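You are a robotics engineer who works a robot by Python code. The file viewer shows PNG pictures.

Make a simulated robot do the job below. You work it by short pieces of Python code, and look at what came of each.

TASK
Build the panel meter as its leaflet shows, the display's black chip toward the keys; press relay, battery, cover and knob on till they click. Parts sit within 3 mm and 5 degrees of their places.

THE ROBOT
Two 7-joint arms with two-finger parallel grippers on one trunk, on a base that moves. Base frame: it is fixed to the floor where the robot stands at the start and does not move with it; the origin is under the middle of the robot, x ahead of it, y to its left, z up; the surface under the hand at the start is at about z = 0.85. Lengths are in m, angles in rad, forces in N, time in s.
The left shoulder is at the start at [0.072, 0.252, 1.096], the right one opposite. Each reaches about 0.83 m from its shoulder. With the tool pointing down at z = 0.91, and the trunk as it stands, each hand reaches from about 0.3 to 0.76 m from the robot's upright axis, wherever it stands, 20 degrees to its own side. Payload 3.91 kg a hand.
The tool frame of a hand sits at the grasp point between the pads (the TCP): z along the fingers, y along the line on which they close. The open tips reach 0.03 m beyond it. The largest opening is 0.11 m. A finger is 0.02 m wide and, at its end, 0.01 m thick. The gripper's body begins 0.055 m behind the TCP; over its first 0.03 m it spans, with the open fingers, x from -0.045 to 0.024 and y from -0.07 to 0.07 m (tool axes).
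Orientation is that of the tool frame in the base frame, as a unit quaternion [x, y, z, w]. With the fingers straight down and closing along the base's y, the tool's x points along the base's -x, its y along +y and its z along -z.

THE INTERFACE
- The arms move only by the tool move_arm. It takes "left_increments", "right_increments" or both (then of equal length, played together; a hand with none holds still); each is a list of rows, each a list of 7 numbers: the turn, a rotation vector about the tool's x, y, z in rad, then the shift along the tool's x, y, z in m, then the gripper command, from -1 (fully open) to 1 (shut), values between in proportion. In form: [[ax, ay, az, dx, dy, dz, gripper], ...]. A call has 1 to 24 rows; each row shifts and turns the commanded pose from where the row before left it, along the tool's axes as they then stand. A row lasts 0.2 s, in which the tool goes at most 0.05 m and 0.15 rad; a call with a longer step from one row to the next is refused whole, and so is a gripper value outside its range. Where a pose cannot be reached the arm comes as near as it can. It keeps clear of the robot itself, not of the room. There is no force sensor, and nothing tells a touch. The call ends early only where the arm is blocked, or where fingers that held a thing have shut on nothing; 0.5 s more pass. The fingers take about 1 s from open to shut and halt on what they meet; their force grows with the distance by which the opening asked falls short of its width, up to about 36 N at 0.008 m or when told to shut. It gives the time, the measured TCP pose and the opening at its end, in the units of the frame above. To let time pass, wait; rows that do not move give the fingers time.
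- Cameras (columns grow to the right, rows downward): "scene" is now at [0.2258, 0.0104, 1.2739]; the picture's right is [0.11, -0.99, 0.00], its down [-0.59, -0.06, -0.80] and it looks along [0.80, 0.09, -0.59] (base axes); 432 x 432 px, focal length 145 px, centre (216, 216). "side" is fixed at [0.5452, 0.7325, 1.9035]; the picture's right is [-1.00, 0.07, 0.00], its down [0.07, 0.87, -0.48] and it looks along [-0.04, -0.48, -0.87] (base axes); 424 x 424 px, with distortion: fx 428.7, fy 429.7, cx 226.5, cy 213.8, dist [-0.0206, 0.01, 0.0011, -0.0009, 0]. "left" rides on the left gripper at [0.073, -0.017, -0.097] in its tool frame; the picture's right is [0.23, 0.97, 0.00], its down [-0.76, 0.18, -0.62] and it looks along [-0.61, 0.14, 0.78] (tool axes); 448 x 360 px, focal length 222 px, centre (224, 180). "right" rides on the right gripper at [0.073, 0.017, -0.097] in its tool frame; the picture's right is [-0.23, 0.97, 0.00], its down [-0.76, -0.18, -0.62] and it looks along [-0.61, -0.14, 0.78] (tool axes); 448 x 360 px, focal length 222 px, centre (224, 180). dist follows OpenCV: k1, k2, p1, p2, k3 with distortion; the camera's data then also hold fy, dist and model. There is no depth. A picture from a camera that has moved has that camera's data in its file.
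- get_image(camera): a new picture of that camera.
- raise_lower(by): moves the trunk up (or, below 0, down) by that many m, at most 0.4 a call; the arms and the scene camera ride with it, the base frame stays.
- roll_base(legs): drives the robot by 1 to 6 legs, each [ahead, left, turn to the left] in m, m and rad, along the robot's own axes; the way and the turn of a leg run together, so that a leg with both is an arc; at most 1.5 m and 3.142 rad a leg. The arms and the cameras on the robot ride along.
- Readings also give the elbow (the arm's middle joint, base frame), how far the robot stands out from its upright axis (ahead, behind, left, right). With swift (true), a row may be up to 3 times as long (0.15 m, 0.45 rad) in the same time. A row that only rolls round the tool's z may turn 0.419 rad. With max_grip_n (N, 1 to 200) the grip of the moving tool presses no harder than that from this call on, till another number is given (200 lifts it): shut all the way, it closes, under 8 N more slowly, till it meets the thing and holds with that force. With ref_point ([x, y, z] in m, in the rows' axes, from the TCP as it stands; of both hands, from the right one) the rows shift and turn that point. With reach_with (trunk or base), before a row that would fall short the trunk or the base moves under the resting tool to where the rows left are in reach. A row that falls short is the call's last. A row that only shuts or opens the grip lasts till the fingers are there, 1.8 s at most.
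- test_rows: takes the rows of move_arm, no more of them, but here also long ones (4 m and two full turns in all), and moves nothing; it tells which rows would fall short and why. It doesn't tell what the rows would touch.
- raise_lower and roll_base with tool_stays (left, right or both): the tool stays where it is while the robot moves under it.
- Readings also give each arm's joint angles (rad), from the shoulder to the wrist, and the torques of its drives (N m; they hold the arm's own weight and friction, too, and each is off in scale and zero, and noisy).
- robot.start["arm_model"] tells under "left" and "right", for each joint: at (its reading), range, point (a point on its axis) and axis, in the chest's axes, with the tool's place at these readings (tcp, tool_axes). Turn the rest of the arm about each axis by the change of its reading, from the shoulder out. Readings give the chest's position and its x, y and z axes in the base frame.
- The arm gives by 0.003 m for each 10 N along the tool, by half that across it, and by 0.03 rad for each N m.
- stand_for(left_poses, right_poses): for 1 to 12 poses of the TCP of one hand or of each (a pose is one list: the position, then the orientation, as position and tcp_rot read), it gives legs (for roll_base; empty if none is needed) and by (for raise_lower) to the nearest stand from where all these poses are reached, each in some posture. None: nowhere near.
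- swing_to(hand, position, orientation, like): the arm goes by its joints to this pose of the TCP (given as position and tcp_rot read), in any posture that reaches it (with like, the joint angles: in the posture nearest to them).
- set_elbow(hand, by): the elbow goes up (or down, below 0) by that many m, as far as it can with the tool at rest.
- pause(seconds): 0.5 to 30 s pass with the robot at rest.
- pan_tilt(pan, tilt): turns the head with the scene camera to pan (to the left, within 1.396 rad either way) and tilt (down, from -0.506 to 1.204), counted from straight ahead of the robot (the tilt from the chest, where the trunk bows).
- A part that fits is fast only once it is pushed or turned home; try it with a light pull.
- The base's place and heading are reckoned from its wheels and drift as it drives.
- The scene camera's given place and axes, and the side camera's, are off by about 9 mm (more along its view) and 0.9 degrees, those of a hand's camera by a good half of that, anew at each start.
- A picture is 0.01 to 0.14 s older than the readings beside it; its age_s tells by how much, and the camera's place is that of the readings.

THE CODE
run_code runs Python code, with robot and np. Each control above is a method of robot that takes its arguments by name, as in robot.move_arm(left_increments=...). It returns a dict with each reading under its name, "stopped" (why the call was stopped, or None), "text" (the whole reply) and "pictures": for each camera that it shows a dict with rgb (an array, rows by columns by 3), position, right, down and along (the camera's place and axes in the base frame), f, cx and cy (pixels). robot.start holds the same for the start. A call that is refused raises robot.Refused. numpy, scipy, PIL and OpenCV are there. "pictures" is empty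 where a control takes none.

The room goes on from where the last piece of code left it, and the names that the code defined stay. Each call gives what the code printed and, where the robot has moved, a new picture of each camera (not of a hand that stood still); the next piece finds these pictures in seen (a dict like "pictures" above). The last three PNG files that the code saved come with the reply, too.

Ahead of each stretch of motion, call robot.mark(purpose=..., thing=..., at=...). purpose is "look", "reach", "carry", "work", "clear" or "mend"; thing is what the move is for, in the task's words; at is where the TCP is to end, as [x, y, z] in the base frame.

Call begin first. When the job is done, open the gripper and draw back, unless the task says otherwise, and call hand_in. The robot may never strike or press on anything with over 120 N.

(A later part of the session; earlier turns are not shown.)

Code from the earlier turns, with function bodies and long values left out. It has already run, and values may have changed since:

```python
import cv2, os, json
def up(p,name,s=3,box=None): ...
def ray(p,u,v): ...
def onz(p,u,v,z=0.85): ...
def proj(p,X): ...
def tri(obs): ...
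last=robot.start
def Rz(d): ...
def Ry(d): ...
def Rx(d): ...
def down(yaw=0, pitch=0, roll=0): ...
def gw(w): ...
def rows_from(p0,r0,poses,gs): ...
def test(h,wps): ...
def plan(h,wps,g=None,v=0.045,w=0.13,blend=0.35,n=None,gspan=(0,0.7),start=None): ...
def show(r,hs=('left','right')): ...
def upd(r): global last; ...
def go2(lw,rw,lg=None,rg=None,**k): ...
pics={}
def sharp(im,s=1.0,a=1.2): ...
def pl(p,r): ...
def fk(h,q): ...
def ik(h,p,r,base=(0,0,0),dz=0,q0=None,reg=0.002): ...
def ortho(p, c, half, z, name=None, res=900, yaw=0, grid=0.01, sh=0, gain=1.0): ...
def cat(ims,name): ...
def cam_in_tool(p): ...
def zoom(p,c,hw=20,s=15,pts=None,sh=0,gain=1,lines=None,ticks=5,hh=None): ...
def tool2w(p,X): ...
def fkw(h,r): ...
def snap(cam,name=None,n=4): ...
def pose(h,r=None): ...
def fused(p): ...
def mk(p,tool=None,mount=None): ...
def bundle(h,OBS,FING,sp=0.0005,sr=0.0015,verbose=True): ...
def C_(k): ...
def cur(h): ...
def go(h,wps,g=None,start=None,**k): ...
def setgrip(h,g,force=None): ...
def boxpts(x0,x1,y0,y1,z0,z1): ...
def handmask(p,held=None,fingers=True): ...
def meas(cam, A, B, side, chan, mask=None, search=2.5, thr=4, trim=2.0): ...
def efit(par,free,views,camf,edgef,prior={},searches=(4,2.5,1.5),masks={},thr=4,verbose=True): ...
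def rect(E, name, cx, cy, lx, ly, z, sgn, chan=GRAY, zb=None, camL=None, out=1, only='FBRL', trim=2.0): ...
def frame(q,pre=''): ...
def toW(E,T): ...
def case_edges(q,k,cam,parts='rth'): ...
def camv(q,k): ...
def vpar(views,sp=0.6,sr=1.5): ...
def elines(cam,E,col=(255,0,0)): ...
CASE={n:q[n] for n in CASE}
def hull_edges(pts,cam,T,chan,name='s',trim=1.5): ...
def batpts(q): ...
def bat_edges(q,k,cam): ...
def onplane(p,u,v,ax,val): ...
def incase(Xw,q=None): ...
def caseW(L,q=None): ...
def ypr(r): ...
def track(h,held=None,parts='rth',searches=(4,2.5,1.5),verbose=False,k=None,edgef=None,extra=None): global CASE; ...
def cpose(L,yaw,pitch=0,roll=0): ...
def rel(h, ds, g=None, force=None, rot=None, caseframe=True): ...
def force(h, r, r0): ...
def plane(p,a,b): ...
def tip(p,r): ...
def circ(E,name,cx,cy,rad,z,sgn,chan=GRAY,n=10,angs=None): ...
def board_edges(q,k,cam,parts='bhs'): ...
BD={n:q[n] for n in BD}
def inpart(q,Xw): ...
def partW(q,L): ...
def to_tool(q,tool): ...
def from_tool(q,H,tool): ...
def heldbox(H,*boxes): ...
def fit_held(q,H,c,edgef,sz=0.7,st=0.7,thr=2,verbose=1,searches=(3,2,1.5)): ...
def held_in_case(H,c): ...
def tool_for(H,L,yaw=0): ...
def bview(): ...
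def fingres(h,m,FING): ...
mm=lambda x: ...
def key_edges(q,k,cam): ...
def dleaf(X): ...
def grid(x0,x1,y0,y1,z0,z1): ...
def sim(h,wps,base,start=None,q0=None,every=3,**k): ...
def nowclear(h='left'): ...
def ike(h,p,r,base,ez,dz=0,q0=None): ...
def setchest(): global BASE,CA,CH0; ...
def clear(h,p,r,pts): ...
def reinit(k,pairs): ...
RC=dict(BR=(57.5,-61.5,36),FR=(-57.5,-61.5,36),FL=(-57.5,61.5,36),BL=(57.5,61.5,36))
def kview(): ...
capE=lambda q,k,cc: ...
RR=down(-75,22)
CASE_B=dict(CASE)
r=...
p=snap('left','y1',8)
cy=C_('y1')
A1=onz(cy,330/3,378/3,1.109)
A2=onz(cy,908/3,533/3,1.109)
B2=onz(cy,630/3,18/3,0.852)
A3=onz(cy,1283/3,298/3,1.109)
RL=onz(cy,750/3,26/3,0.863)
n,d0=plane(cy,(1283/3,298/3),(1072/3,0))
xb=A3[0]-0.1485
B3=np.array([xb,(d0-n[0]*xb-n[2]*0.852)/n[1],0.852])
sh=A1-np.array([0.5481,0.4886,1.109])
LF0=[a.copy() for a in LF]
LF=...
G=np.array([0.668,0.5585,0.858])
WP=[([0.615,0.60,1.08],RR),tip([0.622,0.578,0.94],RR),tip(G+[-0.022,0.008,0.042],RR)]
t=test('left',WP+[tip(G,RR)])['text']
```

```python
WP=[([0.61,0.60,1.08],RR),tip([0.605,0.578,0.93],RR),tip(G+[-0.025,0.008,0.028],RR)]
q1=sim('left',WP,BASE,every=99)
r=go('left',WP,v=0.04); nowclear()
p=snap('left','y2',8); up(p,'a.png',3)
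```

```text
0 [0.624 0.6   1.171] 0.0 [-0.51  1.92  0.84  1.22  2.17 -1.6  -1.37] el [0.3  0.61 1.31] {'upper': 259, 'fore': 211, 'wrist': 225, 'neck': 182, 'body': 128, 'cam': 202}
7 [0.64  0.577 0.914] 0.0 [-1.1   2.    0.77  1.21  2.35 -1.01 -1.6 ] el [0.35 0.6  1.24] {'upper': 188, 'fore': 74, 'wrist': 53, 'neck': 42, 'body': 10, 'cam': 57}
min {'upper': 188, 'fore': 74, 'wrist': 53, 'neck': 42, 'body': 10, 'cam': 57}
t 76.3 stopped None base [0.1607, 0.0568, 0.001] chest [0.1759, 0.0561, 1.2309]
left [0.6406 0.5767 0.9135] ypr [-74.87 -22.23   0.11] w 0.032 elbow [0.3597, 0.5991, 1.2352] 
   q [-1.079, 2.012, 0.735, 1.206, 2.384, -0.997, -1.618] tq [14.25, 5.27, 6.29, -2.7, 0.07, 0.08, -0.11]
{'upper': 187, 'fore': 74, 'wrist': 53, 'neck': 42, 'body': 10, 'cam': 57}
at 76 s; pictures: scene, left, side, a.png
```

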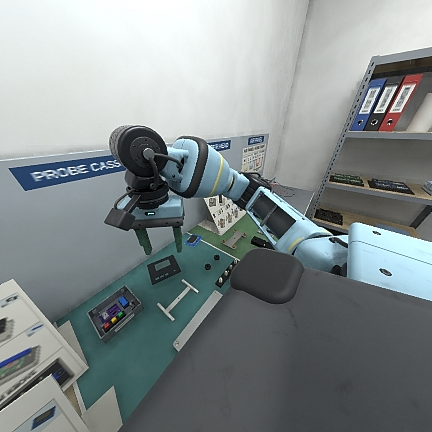

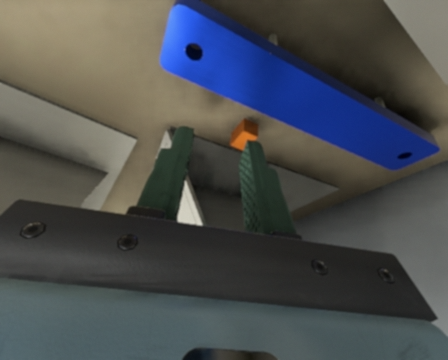

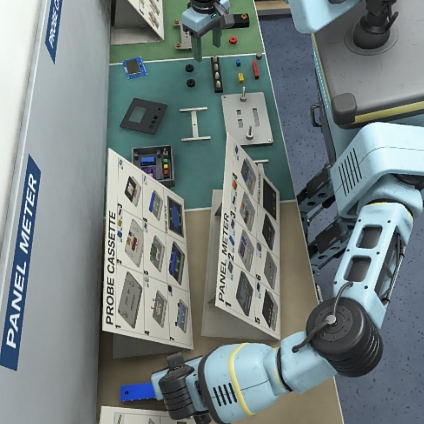

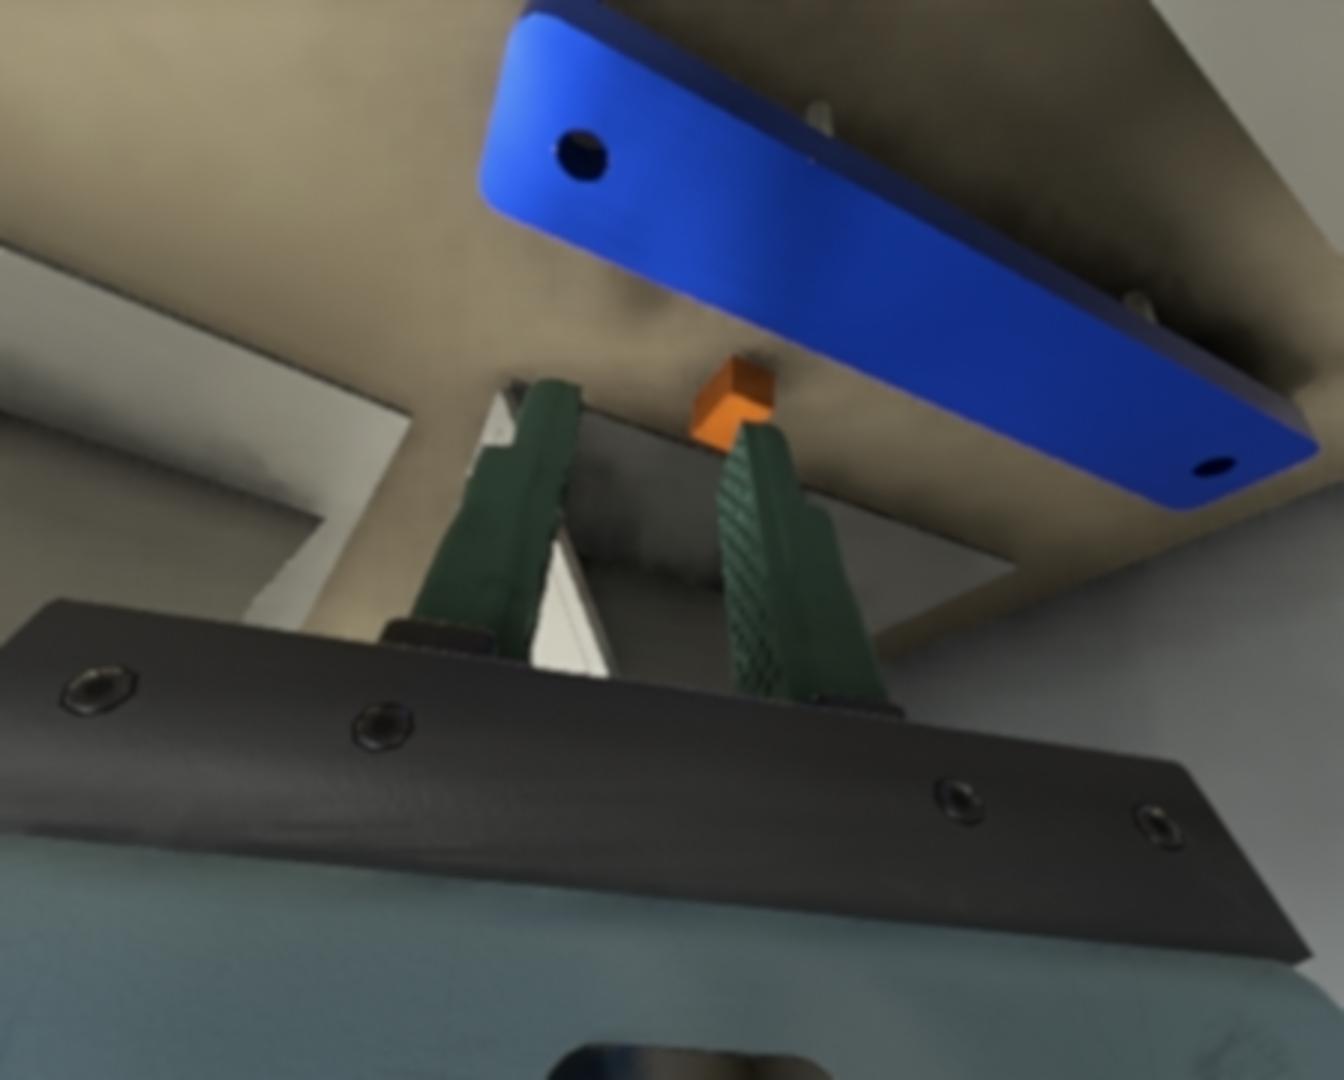

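```python
c2=C_('y2'); Xh,e=tri([(cy,989/3,25/3),(c2,1213/3,467/3)]); print('bar hole',Xh,e,'near edge',onz(c2,600/3,255/3,Xh[2]),onz(c2,900/3,392/3,Xh[2]))
print('L2 corner',onz(c2,503/3,388/3,0.852),onz(c2,1015/3,568/3,0.853))
def relpts(q):
    l,w,h,c=q['lx']/2,q['ly']/2,q['h'],0.8
    return np.r_[boxpts(-l,l,-w,w,0,h-c),boxpts(-l+c,l-c,-w+c,w-c,h-c-1,h)]
def rel_edges(q,k,cam): return hull_edges(relpts(q),cam,frame(q),(1,-0.7,-0.3))
RQ=dict(x=668,y=557.6,z=850,yaw=3,lx=13,ly=20,h=13)
vs=['y1','y2']; pr=vpar(vs,0.7); q=dict(RQ); q.update({n:0 for n in pr}); pr.update(lx=0.5,ly=0.5,h=2)
q=efit(q,['x','y','yaw','lx','ly','h']+list(vpar(vs)),vs,camv,rel_edges,pr,searches=(4,2.5,1.5),masks={k:handmask(pics[k]) for k in vs},thr=2); QR=q
cat([zoom(pics[k],proj(camv(q,k),frame(q)[0])[0]+[0,4],20,14,lines=elines(camv(q,k),rel_edges(q,k,camv(q,k)),(255,255,255)),sh=1) for k in vs],'a.png')
```

```text
bar hole [0.7641 0.6161 0.8739] [0.0006, 0.0006] near edge [0.6179 0.5952 0.8739] [0.6864 0.5966 0.8739]
L2 corner [0.614  0.5249 0.852 ] [0.8043 0.5336 0.853 ]
x=668.35(0.60) y=557.03(0.71) yaw=0.18(0.94) lx=12.81(0.22) ly=19.89(0.35) h=13.88(0.42) y1_x=-0.12(0.58) y1_y=-0.25(0.65) y1_z=0.07(0.69) y1_a=-0.38(1.46) y1_b=0.17(1.37) y1_c=-0.04(1.50) y2_x=0.12(0.58) y2_y=0.25(0.65) y2_z=-0.13(0.59) y2_a=0.03(1.49) y2_b=0.03(1.49) y2_c=0.01(1.50) | n 58 medres px 0.09
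at 76 s; pictures: a.png
```

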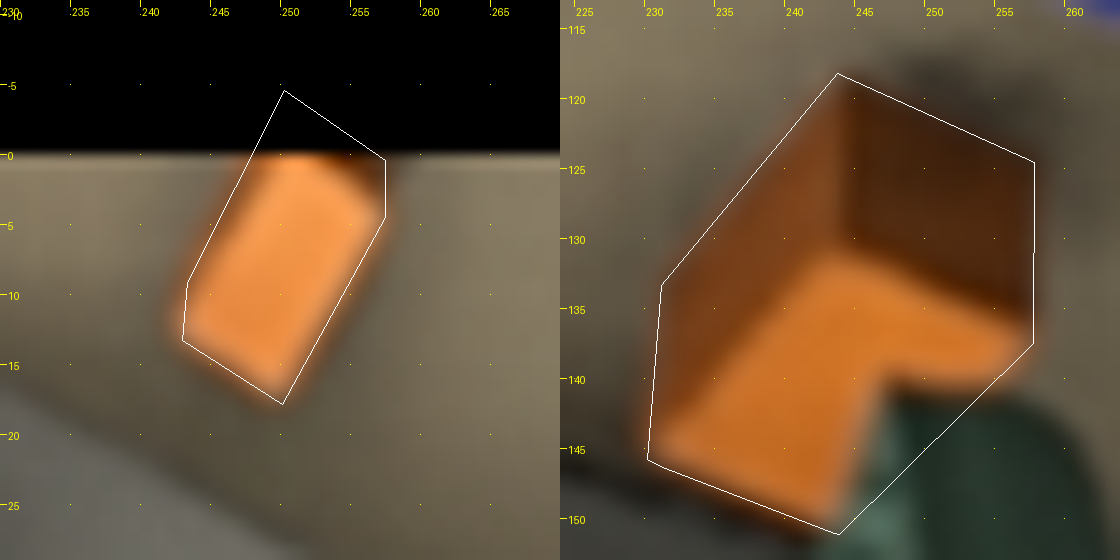

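```python
RR=down(-78,22); G=np.array([0.6683,0.5568,0.857])
WP=[tip(G+[-0.003,0.008,0.021],RR),tip(G,RR)]
sim('left',WP,BASE,every=1,v=0.012)
r=go('left',WP,v=0.012,blend=0.2,start=camv(QR,'y2')['tcp']); nowclear()
p=snap('left','y3',8); k='y3'; RQ={n:QR[n] for n in RQ}; RQ.update(lx=13,ly=20,h=14)
q=efit(RQ,['x','y','yaw'],[k],camv,rel_edges,{},searches=(4,2.5,1.5),masks={k:handmask(p)},thr=2); t,rr=camv(q,k)['tcp']; print(inpart(q,t+rr.apply([0,0,0.03])))
zoom(p,(220,145),45,10,hh=35,gain=1.4).save('a.png')
```

```text
0 [0.646 0.576 0.912] 0.0 [-1.1   2.03  0.75  1.18  2.4  -1.   -1.64] el [0.36 0.6  1.24] {'upper': 179, 'fore': 73, 'wrist': 46, 'neck': 37, 'body': 9, 'cam': 50}
1 [0.657 0.576 0.908] 0.0 [-1.14  2.08  0.76  1.1   2.44 -1.03 -1.69] el [0.38 0.59 1.23] {'upper': 163, 'fore': 71, 'wrist': 33, 'neck': 28, 'body': 14, 'cam': 36}
2 [0.663 0.574 0.901] 0.0 [-1.14  2.14  0.68  1.06  2.54 -1.01 -1.76] el [0.39 0.58 1.23] {'upper': 149, 'fore': 68, 'wrist': 24, 'neck': 23, 'body': 19, 'cam': 25}
3 [0.665 0.57  0.89 ] 0.0 [-1.14  2.18  0.61  1.04  2.63 -0.98 -1.8 ] el [0.4  0.57 1.23] {'upper': 140, 'fore': 63, 'wrist': 18, 'neck': 22, 'body': 21, 'cam': 18}
4 [0.666 0.568 0.885] 0.0 [-1.14  2.2   0.57  1.03  2.68 -0.96 -1.83] el [0.4  0.57 1.23] {'upper': 135, 'fore': 60, 'wrist': 16, 'neck': 22, 'body': 18, 'cam': 15}
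min {'upper': 135, 'fore': 60, 'wrist': 16, 'neck': 22, 'body': 9, 'cam': 15}
t 77.8 stopped None base [0.1608, 0.0568, 0.001] chest [0.176, 0.056, 1.2307]
left [0.6657 0.5682 0.8857] ypr [-77.95 -21.89  -0.1 ] w 0.032 elbow [0.4011, 0.5721, 1.231] 
   q [-1.159, 2.178, 0.628, 1.04, 2.615, -0.972, -1.792] tq [15.24, 4.68, 5.5, -4.17, 0.14, -0.21, -0.08]
{'upper': 137, 'fore': 61, 'wrist': 17, 'neck': 22, 'body': 18, 'cam': 16}
x=667.73(0.06) y=557.20(0.10) yaw=0.22(0.50) | n 46 medres px 0.14
[-0.2194  0.1885  8.1451]
at 78 s; pictures: scene, left, side, a.png
```

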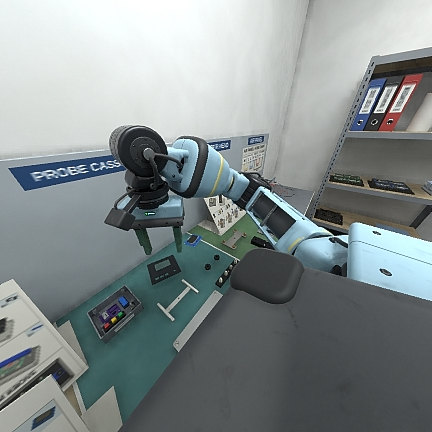

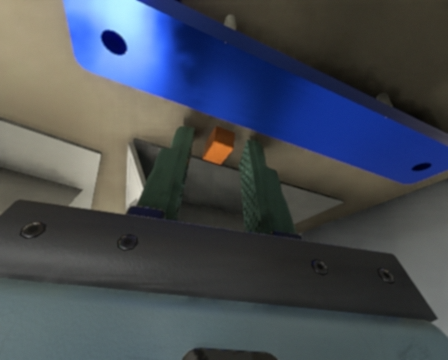

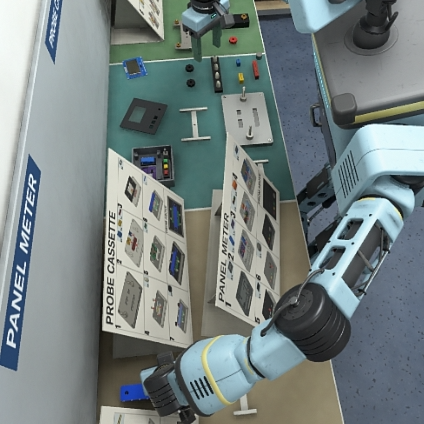

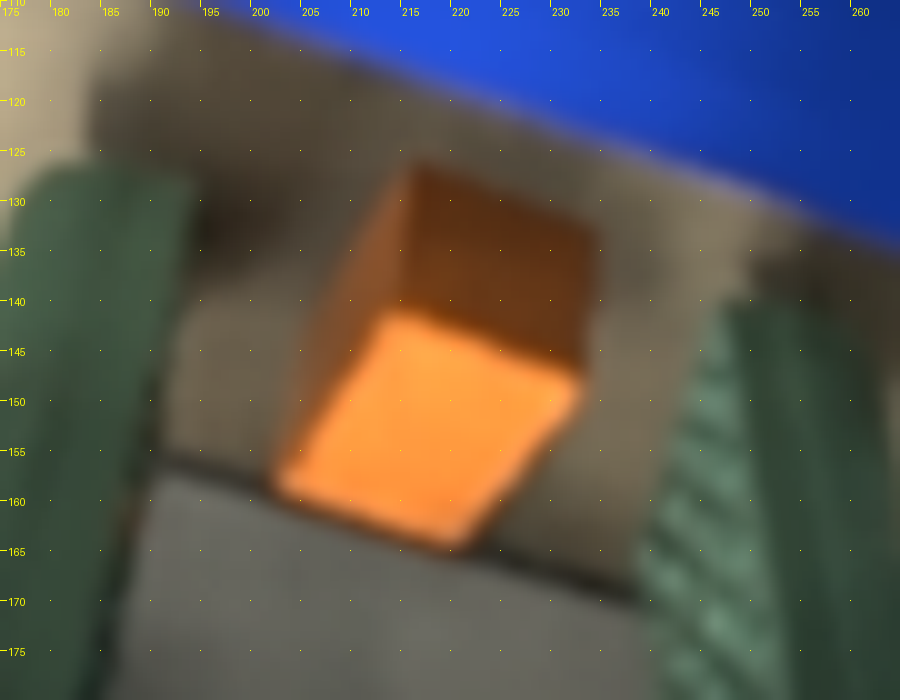

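```python
setgrip('left',1,force=20)
p=snap('left','y4',8); k='y4'; q['yaw']=8
q=efit(q,['x','y','yaw'],[k],camv,rel_edges,{},searches=(3,2,1.5),masks={k:handmask(p,fingers=False)},thr=2); HR=to_tool(q,camv(q,k)['tcp'])
zoom(p,(220,145),45,10,hh=35,gain=1.4,lines=elines(camv(q,k),rel_edges(q,k,camv(q,k)),(255,255,255))).save('a.png')
G2=np.array([0.415,0.615,0.858]); RV=down(-78,-8)
WP=[tip(G+[-0.005,0.012,0.028],RR),tip([0.60,0.59,0.905],RR),tip([0.43,0.612,0.905],RR),tip(G2+[0,0,0.02],RR),tip(G2,RR)]
q1=sim('left',WP+[tip(G2,RV),tip(G2+[0,0,0.1],RV),([0.52,0.62,1.12],down(-85,-8)),([0.60,0.58,1.2],down(-88,-8))],BASE,every=2,v=0.035)
for base in[(0.18,-0.45,0)]:
    RP=down(-88,-8); q2=sim('left',[tip([0.70,-0.02,1.05],RP),tip([0.737,-0.003,0.93],RP),tip([0.737,-0.003,0.866],RP)],base,start=(np.array([0.60,0.58,1.2])+[base[0]-BASE[0],base[1]-BASE[1],0],RP),q0=q1,every=2)
```

```text
t 79.2 stopped None base [0.1608, 0.0568, 0.001] chest [0.1761, 0.056, 1.2307]
left [0.6656 0.5679 0.8853] ypr [-78.04 -21.94  -0.16] w 0.012 elbow [0.4011, 0.5721, 1.231] 
   q [-1.161, 2.178, 0.63, 1.04, 2.615, -0.974, -1.792] tq [16.22, 4.09, 5.53, -3.75, 0.12, -0.12, -0.11]
x=667.21(0.08) y=558.30(0.10) yaw=11.53(0.63) | n 49 medres px 0.05
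0 [0.662 0.575 0.9  ] 0.0 [-1.11  2.16  0.61  1.06  2.6  -1.   -1.79] el [0.39 0.58 1.24] {'upper': 148, 'fore': 68, 'wrist': 24, 'neck': 23, 'body': 18, 'cam': 26}
2 [0.611 0.596 0.928] 0.0 [-0.88  1.97  0.5   1.27  2.44 -1.01 -1.72] el [0.34 0.61 1.26] {'upper': 215, 'fore': 95, 'wrist': 81, 'neck': 62, 'body': 14, 'cam': 85}
4 [0.544 0.608 0.933] 0.0 [-0.61  1.69  0.43  1.49  2.12 -1.1  -1.59] el [0.25 0.64 1.24] {'upper': 269, 'fore': 130, 'wrist': 120, 'neck': 107, 'body': 66, 'cam': 145}
6 [0.477 0.617 0.933] 0.0 [-0.62  1.34  0.7   1.66  1.8  -1.34 -1.51] el [0.16 0.64 1.17] {'upper': 272, 'fore': 163, 'wrist': 141, 'neck': 116, 'body': 87, 'cam': 196}
8 [0.419 0.625 0.916] 0.0 [-0.71  1.15  0.83  1.74  1.69 -1.42 -1.57] el [0.11 0.62 1.14] {'upper': 272, 'fore': 189, 'wrist': 165, 'neck': 135, 'body': 103, 'cam': 213}
10 [0.413 0.622 0.886] 0.0 [-0.73  1.15  0.76  1.81  1.54 -1.33 -1.48] el [0.11 0.62 1.14] {'upper': 272, 'fore': 170, 'wrist': 136, 'neck': 114, 'body': 87, 'cam': 199}
12 [0.415 0.615 0.887] 0.0 [-0.79  1.2   0.75  1.97  1.27 -1.34 -1.23] el [0.12 0.63 1.16] {'upper': 272, 'fore': 143, 'wrist': 90, 'neck': 83, 'body': 63, 'cam': 175}
14 [0.416 0.611 0.918] 0.0 [-0.8   1.21  0.82  2.08  1.16 -1.48 -1.11] el [0.12 0.63 1.16] {'upper': 272, 'fore': 137, 'wrist': 79, 'neck': 76, 'body': 57, 'cam': 169}
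16 [0.418 0.611 0.985] 0.0 [-0.76  1.19  1.01  2.13  1.26 -1.69 -1.14] el [0.12 0.63 1.16] {'upper': 272, 'fore': 160, 'wrist': 107, 'neck': 101, 'body': 77, 'cam': 191}
18 [0.457 0.615 1.04 ] 0.0 [-0.7   1.33  1.08  2.04  1.37 -1.78 -1.17] el [0.16 0.64 1.18] {'upper': 272, 'fore': 155, 'wrist': 115, 'neck': 102, 'body': 80, 'cam': 193}
20 [0.499 0.618 1.094] 0.0 [-0.65  1.5   1.13  1.9   1.46 -1.83 -1.22] el [0.2  0.64 1.22] {'upper': 272, 'fore': 159, 'wrist': 143, 'neck': 110, 'body': 82, 'cam': 197}
22 [0.543 0.608 1.143] 0.0 [-0.63  1.68  1.16  1.75  1.55 -1.86 -1.25] el [0.25 0.64 1.25] {'upper': 272, 'fore': 171, 'wrist': 178, 'neck': 132, 'body': 101, 'cam': 207}
24 [0.589 0.586 1.189] 0.0 [-0.63  1.87  1.18  1.59  1.63 -1.87 -1.27] el [0.3  0.62 1.29] {'upper': 258, 'fore': 192, 'wrist': 217, 'neck': 165, 'body': 133, 'cam': 223}
25 [0.6  0.58 1.2 ] 0.0 [-0.63  1.91  1.19  1.54  1.64 -1.87 -1.28] el [0.31 0.61 1.3 ] {'upper': 253, 'fore': 199, 'wrist': 229, 'neck': 176, 'body': 145, 'cam': 230}
min {'upper': 148, 'fore': 68, 'wrist': 24, 'neck': 23, 'body': 5, 'cam': 26}
0 [0.629 0.062 1.186] 0.0 [-0.66  1.93  1.18  1.55  1.65 -1.83 -1.25] el [0.34 0.1  1.3 ] {'upper': 181, 'fore': 169, 'wrist': 240, 'neck': 190, 'body': 143, 'cam': 195}
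2 [0.666 0.017 1.13 ] 0.0 [-0.8   2.04  1.16  1.55  1.66 -1.67 -1.14] el [0.37 0.09 1.3 ] {'upper': 156, 'fore': 142, 'wrist': 207, 'neck': 165, 'body': 115, 'cam': 170}
4 [ 0.702 -0.021  1.071] 0.0 [-0.94  2.17  1.14  1.48  1.66 -1.53 -1.07] el [0.42 0.06 1.29] {'upper': 126, 'fore': 117, 'wrist': 171, 'neck': 141, 'body': 114, 'cam': 118}
6 [ 0.726 -0.012  0.995] 0.0 [-1.1   2.24  1.11  1.34  1.63 -1.37 -1.12] el [0.44 0.05 1.26] {'upper': 92, 'fore': 80, 'wrist': 115, 'neck': 104, 'body': 104, 'cam': 62}
8 [ 0.737 -0.007  0.916] 0.0 [-1.14  2.37  0.84  1.2   1.79 -1.1  -1.18] el [0.47 0.02 1.25] {'upper': 84, 'fore': 72, 'wrist': 88, 'neck': 92, 'body': 100, 'cam': 30}
9 [ 0.737 -0.007  0.896] 0.0 [-1.14  2.42  0.74  1.17  1.88 -1.02 -1.2 ] el [0.48 0.01 1.25] {'upper': 86, 'fore': 76, 'wrist': 85, 'neck': 92, 'body': 100, 'cam': 28}
min {'upper': 83, 'fore': 72, 'wrist': 85, 'neck': 92, 'body': 100, 'cam': 28}
at 79 s; pictures: scene, left, side, a.png
```

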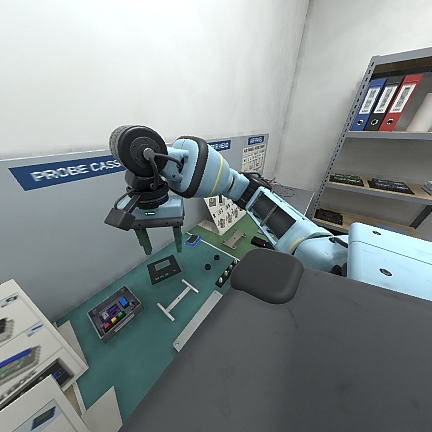

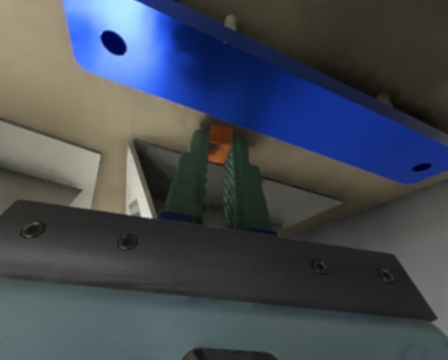

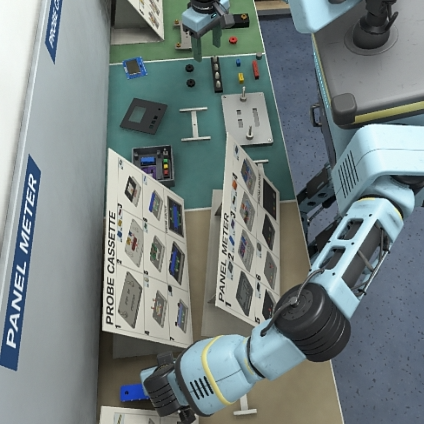

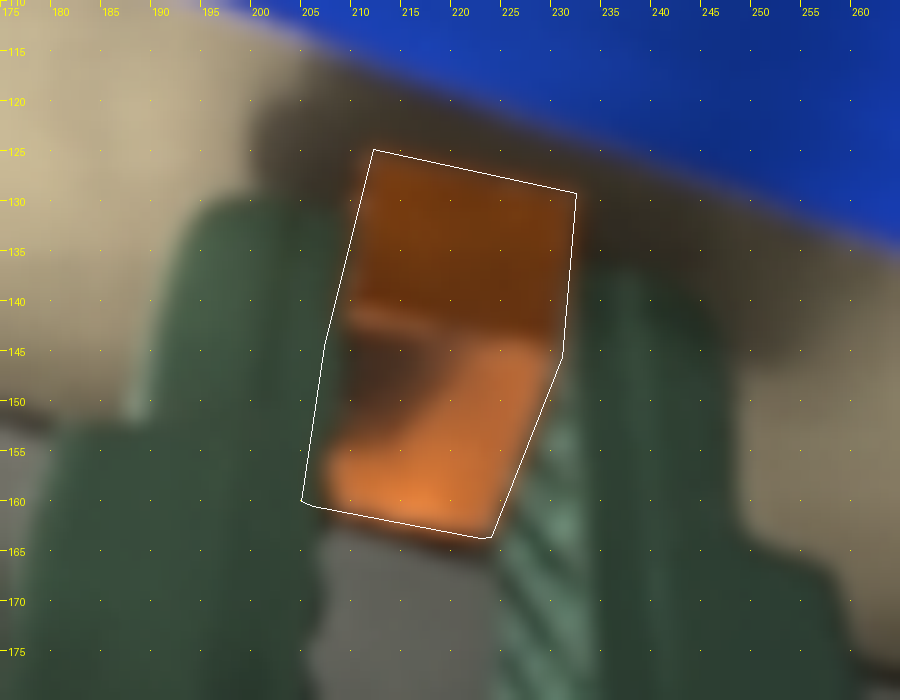

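```python
G2=np.array([0.415,0.615,0.858])
WP=[tip(G+[-0.004,0.017,0.036],RR),tip([0.625,0.602,0.908],RR),tip([0.44,0.614,0.905],RR),tip(G2+[0,0,0.012],RR)]
q1=sim('left',WP,BASE,every=99,v=0.012,blend=1.0)
robot.mark(purpose='carry',thing='relay',at=list(map(float,tip(G2,RR)[0])))
r=go('left',WP,v=0.035)
t0,r0=cur('left'); zb=(t0+r0.apply(HR[0]))[2]; print('relay bottom',zb)
r=rel('left',[[0,0,(0.8503-zb)*600],[0,0,(0.8503-zb)*400]],caseframe=False)
p=snap('left','y5',8); t0,r0=fused(p); print('relay bottom',(t0+r0.apply(HR[0])))
zoom(p,(220,145),45,10,hh=35,gain=1.2).save('a.png')
```

```text
0 [0.665 0.57  0.891] 0.0 [-1.14  2.18  0.61  1.04  2.63 -0.98 -1.8 ] el [0.4  0.57 1.23] {'upper': 140, 'fore': 63, 'wrist': 18, 'neck': 22, 'body': 21, 'cam': 19}
27 [0.413 0.626 0.898] 0.0 [-0.63  1.1   0.76  1.72  1.65 -1.43 -1.59] el [0.1  0.61 1.13] {'upper': 272, 'fore': 185, 'wrist': 163, 'neck': 133, 'body': 102, 'cam': 212}
min {'upper': 140, 'fore': 63, 'wrist': 18, 'neck': 21, 'body': 0, 'cam': 19}
t 81.9 stopped None base [0.1608, 0.0568, 0.001] chest [0.1761, 0.056, 1.2307]
left [0.4144 0.6259 0.897 ] ypr [-78.12 -21.89  -0.13] w 0.0119 elbow [0.1088, 0.6107, 1.1133] 
   q [-0.56, 1.073, 0.737, 1.721, 1.604, -1.475, -1.59] tq [1.6, 14.27, 8.76, 1.7, 0.27, -0.05, -0.09]
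relay bottom 0.8615308593504503
t 82.6 stopped None base [0.1608, 0.0568, 0.001] chest [0.1762, 0.0561, 1.2307]
left [0.4131 0.626  0.8859] ypr [-78.1  -21.92  -0.23] w 0.0119 elbow [0.1064, 0.6081, 1.1092] 
   q [-0.548, 1.075, 0.698, 1.702, 1.599, -1.449, -1.604] tq [2.41, 12.96, 8.61, 2.22, 0.11, 0.06, -0.13]
relay bottom [0.4151 0.6168 0.8505]
at 83 s; pictures: scene, left, side, a.png
```

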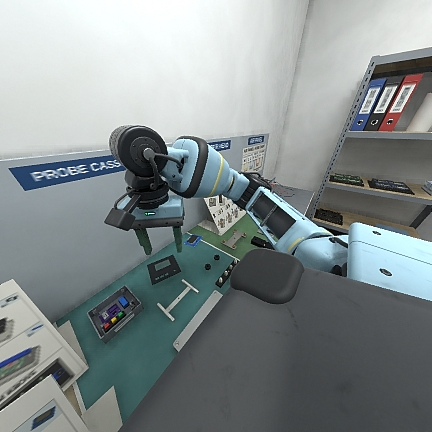

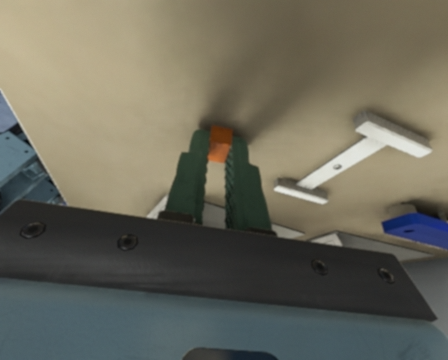

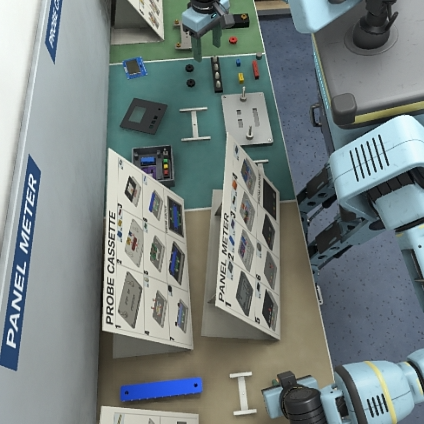

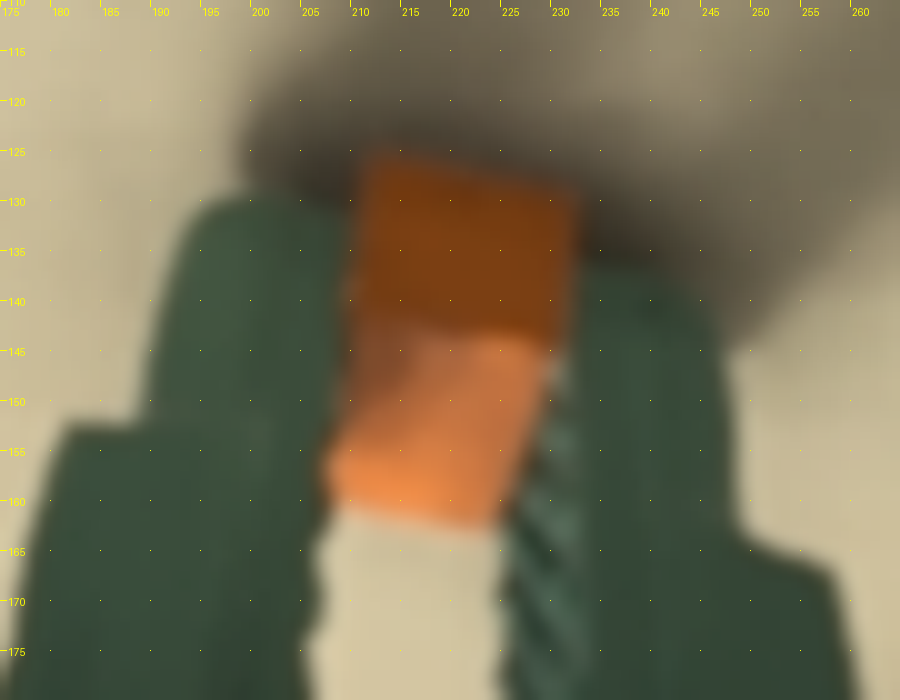

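```python
D3=snap('side','d3')
def shift(a,b,box):
    x0,y0,x1,y1=box; A=np.asarray(a['rgb'],np.float32).mean(2)[y0:y1,x0:x1].copy(); B=np.asarray(b['rgb'],np.float32).mean(2)[y0:y1,x0:x1].copy()
    return cv2.findTransformECC(A,B,np.eye(2,3,dtype=np.float32),cv2.MOTION_TRANSLATION,(3,100,1e-6),None,3)[1][:,2]
for n,b in dict(L3=(92,400,210,424),L2=(95,290,200,362),L1=(198,280,290,345),bar=(115,372,208,404)).items(): print(n,shift(pics['d1'],D3,b))
robot.mark(purpose='reach',thing='relay',at=[0.4151,0.6128,0.887])
setgrip('left',gw(0.022))
RV=down(-78.2,-8); X=t0+r0.apply(HR[0]); G2=np.array([X[0],X[1],0.8575])
r=go('left',[tip(G2+[0,0,0.001],down(-78.2,7)),tip(G2,RV)],start=(t0,r0)); nowclear()
p=snap('left','y6',8); k='y6'; q=dict(RQ); q.update(x=X[0]*1000,y=X[1]*1000,yaw=11.7)
q=efit(q,['x','y','yaw'],[k],camv,rel_edges,{},searches=(4,2.5,1.5),masks={k:handmask(p)},thr=2); t,rr=camv(q,k)['tcp']; print(inpart(q,t+rr.apply([0,0,0.03])))
zoom(p,(220,145),45,10,hh=35,gain=1.2,lines=elines(camv(q,k),rel_edges(q,k,camv(q,k)),(255,255,255))).save('a.png')
```

```text
L3 [-0.0282 -0.0258]
L2 [-0.0168 -0.0258]
L1 [ 0.0282 -0.1218]
bar [0.0161 0.0148]
t 83.2 stopped None base [0.1608, 0.0568, 0.001] chest [0.1761, 0.056, 1.2307]
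left [0.4133 0.6262 0.8864] ypr [-78.11 -21.87  -0.12] w 0.0222 elbow [0.1064, 0.6081, 1.1092] 
   q [-0.548, 1.075, 0.7, 1.702, 1.599, -1.449, -1.604] tq [2.17, 13.92, 8.09, 1.9, 0.19, -0.08, -0.06]
t 84.8 stopped None base [0.1608, 0.0568, 0.001] chest [0.1763, 0.056, 1.2303]
left [0.4169 0.6114 0.8872] ypr [-78.06   8.22   0.4 ] w 0.0222 elbow [0.1222, 0.6236, 1.1439] 
   q [-0.684, 1.196, 0.651, 2.039, 1.089, -1.431, -1.115] tq [3.28, 10.87, 7.28, 1.75, -0.33, -0.18, -0.06]
{'upper': 272, 'fore': 124, 'wrist': 66, 'neck': 65, 'body': 51, 'cam': 159}
x=415.79(0.06) y=617.47(0.07) yaw=12.18(0.53) | n 50 medres px 0.12
[-0.003  -1.6432  7.7452]
at 85 s; pictures: scene, left, side, a.png
```

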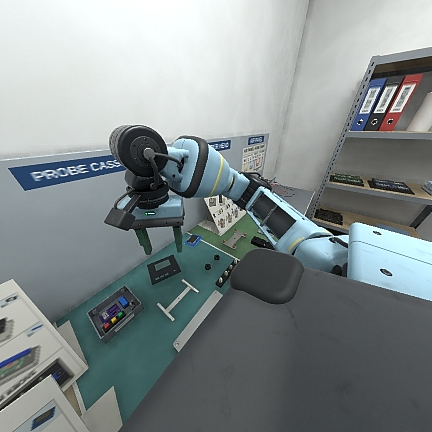

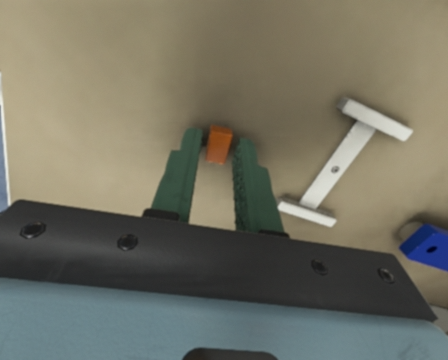

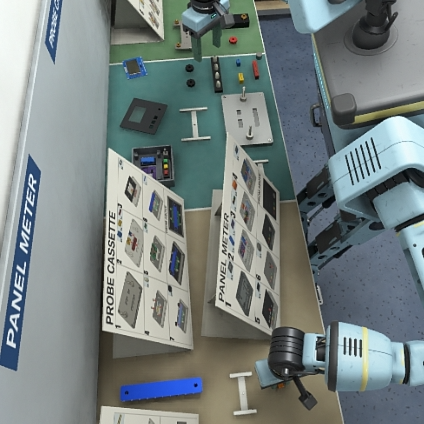

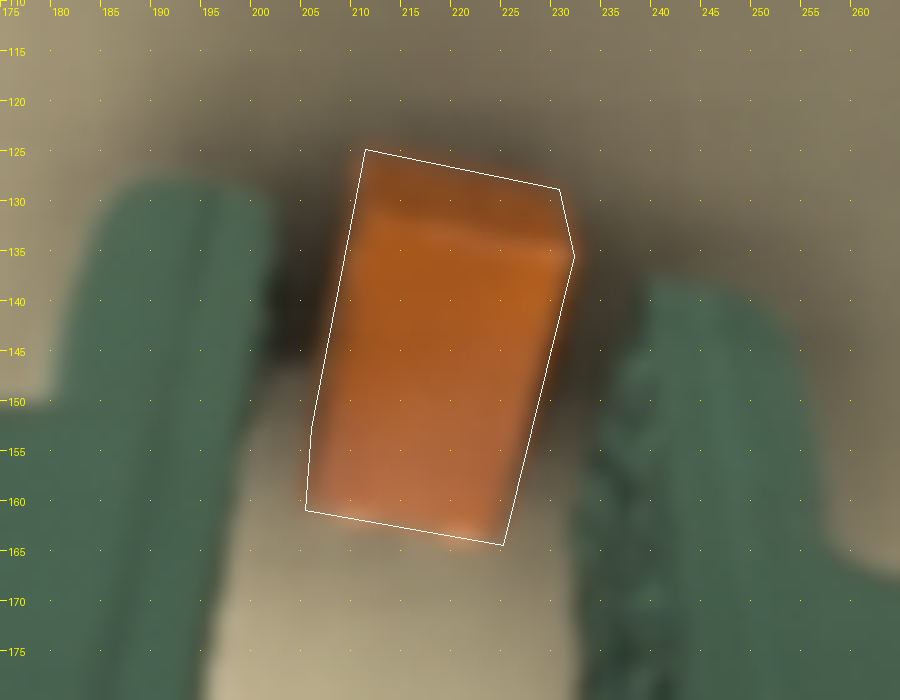

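```python
setgrip('left',1,force=200)
p=snap('left','y7',8); k='y7'
q=efit(q,['x','y','yaw'],[k],camv,lambda q,k,cc:{n:e for n,e in rel_edges(q,k,cc).items() if np.linalg.norm(e[0]-e[1])<0.014 and abs(e[0][2]-e[1][2])<0.001},dict(x=0.2,yaw=0.3),searches=(2.5,1.5),masks={k:handmask(p,fingers=False)},thr=2)
HR=to_tool(q,camv(q,k)['tcp']); print(HR[0],HR[1].apply([1,0,0]))
_sim=sim
def simmin(h,wps,base,start=None,q0=None):
    rows,poses,_=plan(h,wps,start=start,v=0.015,w=0.05,blend=1.0); q=np.array(q0 if q0 is not None else last[h+'_joint angles']); mn={}; em=0
    for (p,r) in poses:
        q,e,pts=ik(h,p,r,base,q0=q); d=clear(h,p,r,pts); em=max(em,e)
        for a in d: mn[a]=min(mn.get(a,999),d[a])
    print(mn,'err',round(em,4),q.round(2),pts[3].round(2)); return min(mn.values()) if em<0.003 else -1
RP=down(-88,-8)
WP=[tip(G2+[0,0,0.1],RV),([0.52,0.63,1.12],down(-85,-8)),([0.60,0.60,1.2],RP)]
robot.mark(purpose='carry',thing='relay',at=list(map(float,caseW([25,0,47]))))
if simmin('left',WP,BASE)>25:
    r=go('left',WP); nowclear()
p=snap('left','y8',8); cat([zoom(pics[k],(220,145),30,10,hh=35,gain=1.2) for k in('y7','y8')],'a.png')
```

```text
t 85.3 stopped None base [0.1608, 0.0568, 0.001] chest [0.1764, 0.056, 1.2303]
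left [0.4168 0.6127 0.8873] ypr [-78.07   8.26   0.44] w 0.0119 elbow [0.1229, 0.624, 1.1438] 
   q [-0.684, 1.194, 0.653, 2.037, 1.087, -1.431, -1.119] tq [2.62, 10.72, 7.83, 1.66, -0.24, -0.02, -0.13]
x=415.79(0.20) y=617.75(0.09) yaw=12.15(0.29) | n 19 medres px 0.12
[-0.0004 -0.      0.038 ] [0.0044 1.     0.0078]
{'upper': 259, 'fore': 127, 'wrist': 70, 'neck': 68, 'body': 53, 'cam': 163} err 0.0 [-0.56  1.92  1.09  1.49  1.65 -1.85 -1.34] [0.31 0.61 1.31]
t 87.8 stopped None base [0.1607, 0.0568, 0.001] chest [0.1759, 0.0561, 1.2308]
left [0.6006 0.6014 1.1981] ypr [-87.65   7.79   0.12] w 0.0119 elbow [0.3065, 0.612, 1.3078] 
   q [-0.546, 1.915, 1.068, 1.489, 1.655, -1.838, -1.34] tq [12.6, 11.68, 8.4, -1.75, -0.39, 0.02, -0.01]
{'upper': 260, 'fore': 205, 'wrist': 232, 'neck': 183, 'body': 149, 'cam': 242}
at 88 s; pictures: scene, left, side, a.png
```

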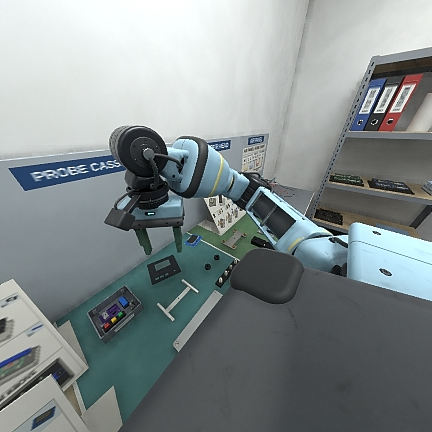

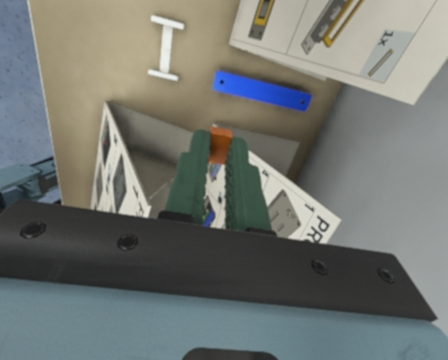

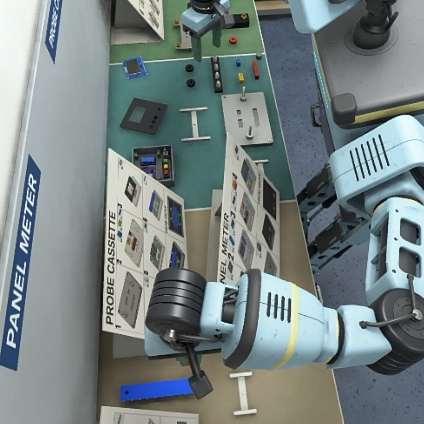

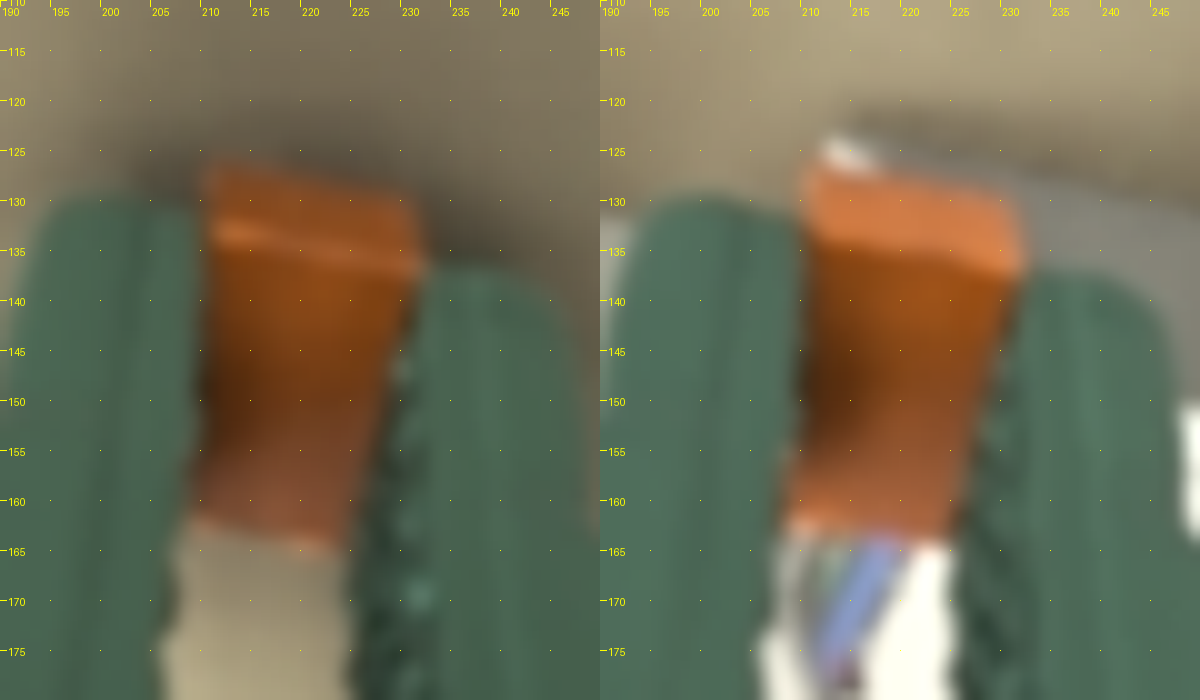

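```python
r=upd(robot.roll_base(legs=[[0.022,-0.48,0]])); show(r); setchest()
LF=[a+[0,-0.006,0] for a in LF0]
CASE=dict(CASE_B)
WP=[([0.66,0.02,1.17],RP),tip([0.715,-0.025,1.06],RP),tip([0.73,-0.012,0.97],RP)]
if not r['stopped'] and simmin('left',WP+[tool_for(HR,[25,5.3,9])],BASE)>10:
    r=go('left',WP); nowclear()
p=snap('left','y9',8); up(p,'a.png',3)
```

```text
t 92.7 stopped None base [0.1856, -0.4427, -0.005] chest [0.2001, -0.4429, 1.2305]
left [0.6249 0.1009 1.1981] ypr [-87.79   7.84   0.17] w 0.0119 elbow [0.3279, 0.1152, 1.3077] 
   q [-0.546, 1.915, 1.068, 1.491, 1.655, -1.838, -1.339] tq [12.18, 12.48, 8.14, -1.78, -0.36, 0.06, -0.12]
right [ 0.5593 -0.6359  1.1895] ypr [-44.72  -0.17   0.18] w 0.0598 elbow [0.4806, -0.9014, 1.2444] 
   q [1.843, 0.745, -1.061, 2.077, -1.307, 2.011, -0.97] tq [11.94, 0.09, 3.59, -3.72, 0.08, -0.43, -0.08]
{'upper': 74, 'fore': 62, 'wrist': 81, 'neck': 88, 'body': 95, 'cam': 23} err 0.0 [-1.14  2.39  0.78  1.24  1.8  -1.03 -1.12] [0.48 0.02 1.25]
t 94.8 stopped None base [0.1857, -0.4429, -0.005] chest [0.1995, -0.4423, 1.2305]
left [ 0.7305 -0.0166  0.999 ] ypr [-87.73   7.84   0.2 ] w 0.0119 elbow [0.452, 0.0448, 1.2794] 
   q [-0.993, 2.286, 0.939, 1.367, 1.733, -1.293, -1.094] tq [17.67, 4.96, 7.24, -2.45, -0.38, -0.05, -0.05]
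{'upper': 108, 'fore': 98, 'wrist': 109, 'neck': 98, 'body': 100, 'cam': 55}
at 95 s; pictures: scene, right, left, side, a.png
```

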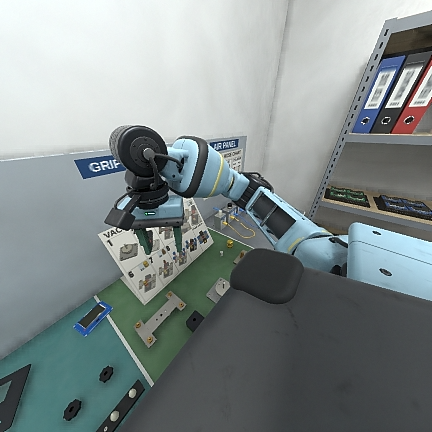

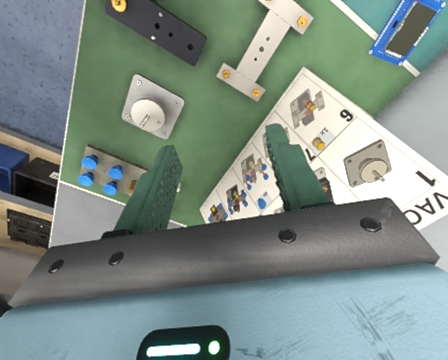

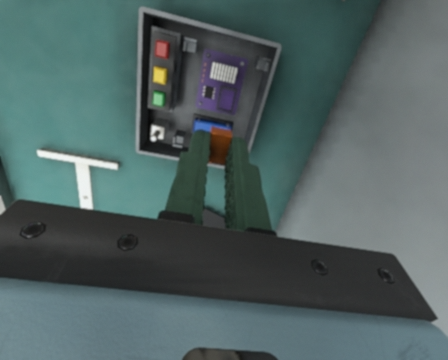

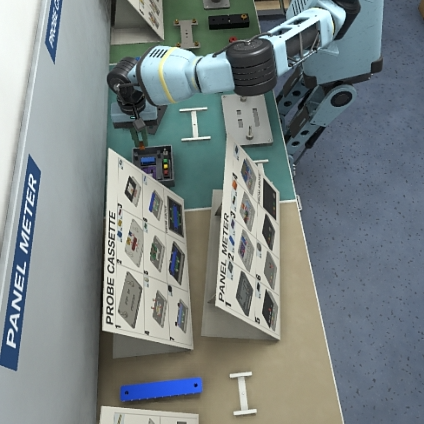

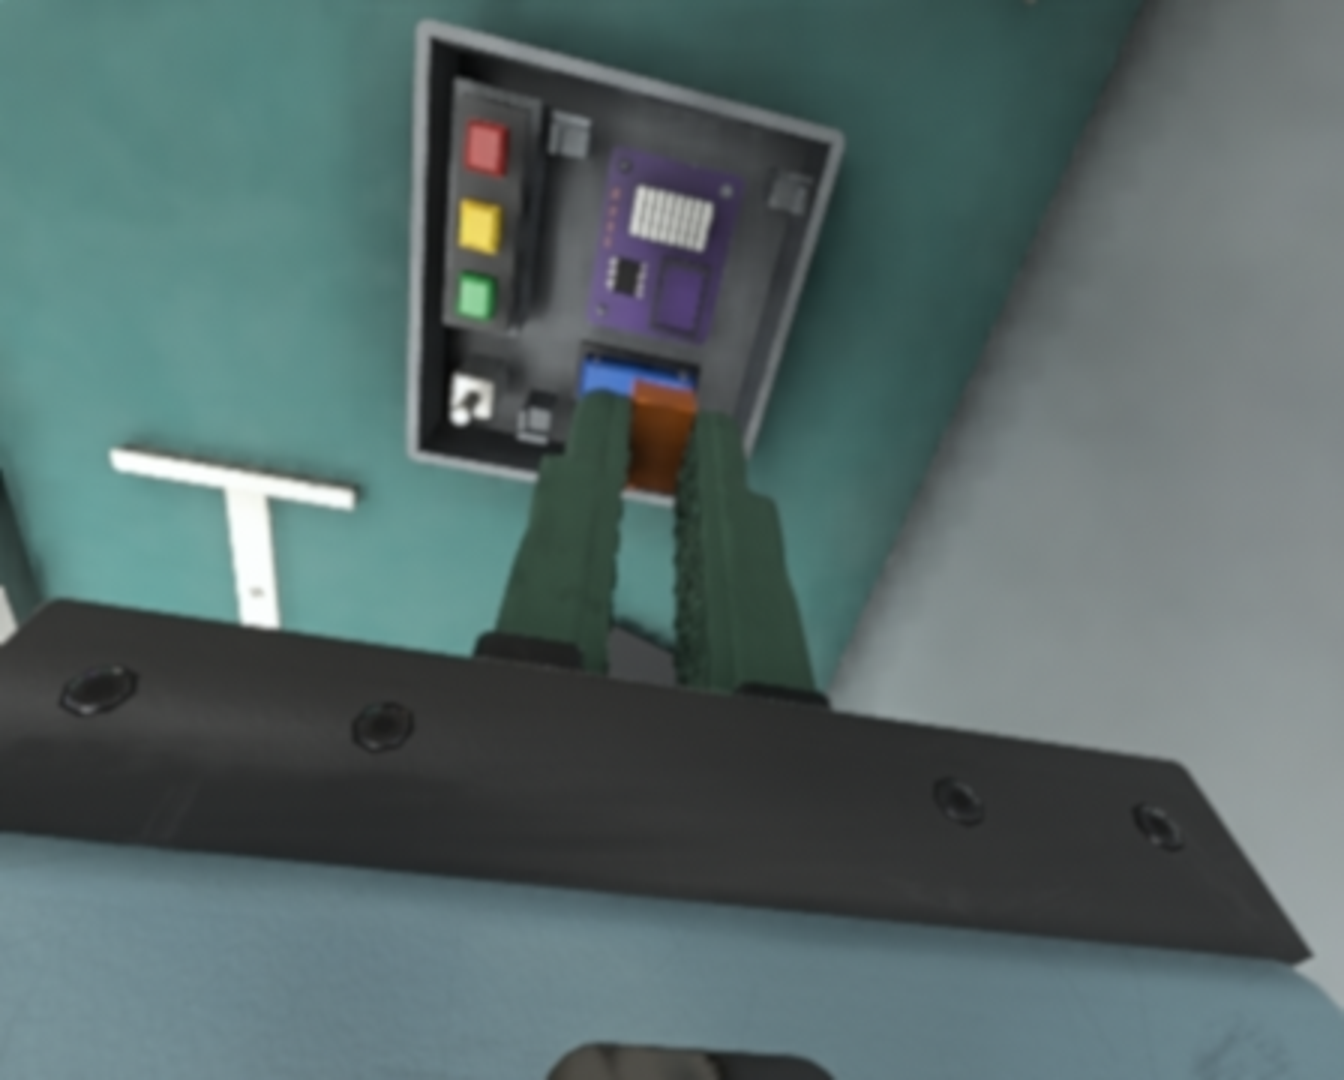

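```python
reinit('y9',[(RC['FL'],(426/3,28/3)),(RC['BL'],(837/3,138/3)),(RC['FR'],(413/3,456/3))])
HRB=heldbox(HR,(-7,7,-11,11,0,15))
c=track('left',HRB,'r',k='y9')
def board_in(c,held):
    q=dict(BD); X=caseW([16.05,18.2,8])*1000; q.update(x=X[0],y=X[1],z=X[2],yaw=CASE['yaw'],pit=0,rol=0)
    q=efit(q,['x','y','z','yaw'],['h'],lambda q,k:c,board_edges,dict(z=0.5),masks={'h':handmask(c,held)},thr=1.5,searches=(2,1.5))
    print('board',incase(frame(q)[0]).round(2),round(q['yaw']-CASE['yaw'],2),'socket',incase(partW(q,[q['kx'],q['ky'],1.6])).round(2)); return q
board_in(c,HRB)
r=go('left',[tool_for(HR,[24,3,70]),tool_for(HR,[25,5.2,38])],start=c['tcp'],v=0.03); nowclear()
c=track('left',HRB,'r'); L,q=held_in_case(HR,c); qb=board_in(c,HRB)
zoom(c,(220,120),55,9,hh=55,gain=1.5,lines=elines(c,board_edges(qb,'',c),(0,255,0)),sh=1).save('a.png')
```

```text
case was 710.9318679636657 -12.357123682280195 2.1339754711064374 now [713.82    -6.8766] 2.5378285352740058
x=713.68(0.20) y=-7.09(0.27) yaw=2.39(0.04) y9_z=0.42(0.12) y9_a=-2.33(2.30) y9_b=0.26(1.50) | n 390 medres px 0.30
y9 tool in case [ 16.11 -10.02 149.58] ypr [-90.18   7.75   0.16]
x=728.66(0.05) y=11.40(0.06) z=858.81(0.41) yaw=2.53(0.16) | n 184 medres px 0.19
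board [15.74 17.86  8.81] 0.14 socket [24.59  4.92 10.41]
t 96.0 stopped None base [0.1856, -0.4429, -0.005] chest [0.2012, -0.4428, 1.2313]
left [ 0.7401 -0.0055  0.9259] ypr [-87.8    8.45   0.18] w 0.0119 elbow [0.4734, 0.0288, 1.2529] 
   q [-1.103, 2.363, 0.829, 1.251, 1.777, -1.114, -1.134] tq [18.57, 4.17, 6.85, -2.75, -0.43, -0.02, -0.07]
{'upper': 83, 'fore': 73, 'wrist': 79, 'neck': 82, 'body': 90, 'cam': 20}
x=715.31(0.08) y=-6.88(0.04) yaw=2.33(0.02) l117_z=-0.59(0.07) l117_a=-3.46(0.94) l117_b=-0.31(1.35) | n 526 medres px 0.20
l117 tool in case [24.25  1.36 75.03] ypr [-90.15   8.28   0.18]
part in case [24.38  6.44 37.38] yaw 0.13 pit 0.23 rol 0.04
x=730.46(0.04) y=11.53(0.05) z=857.94(0.24) yaw=2.14(0.14) | n 162 medres px 0.10
board [15.88 17.78  7.94] -0.18 socket [24.65  4.78  9.54]
at 96 s; pictures: scene, left, side, a.png
```

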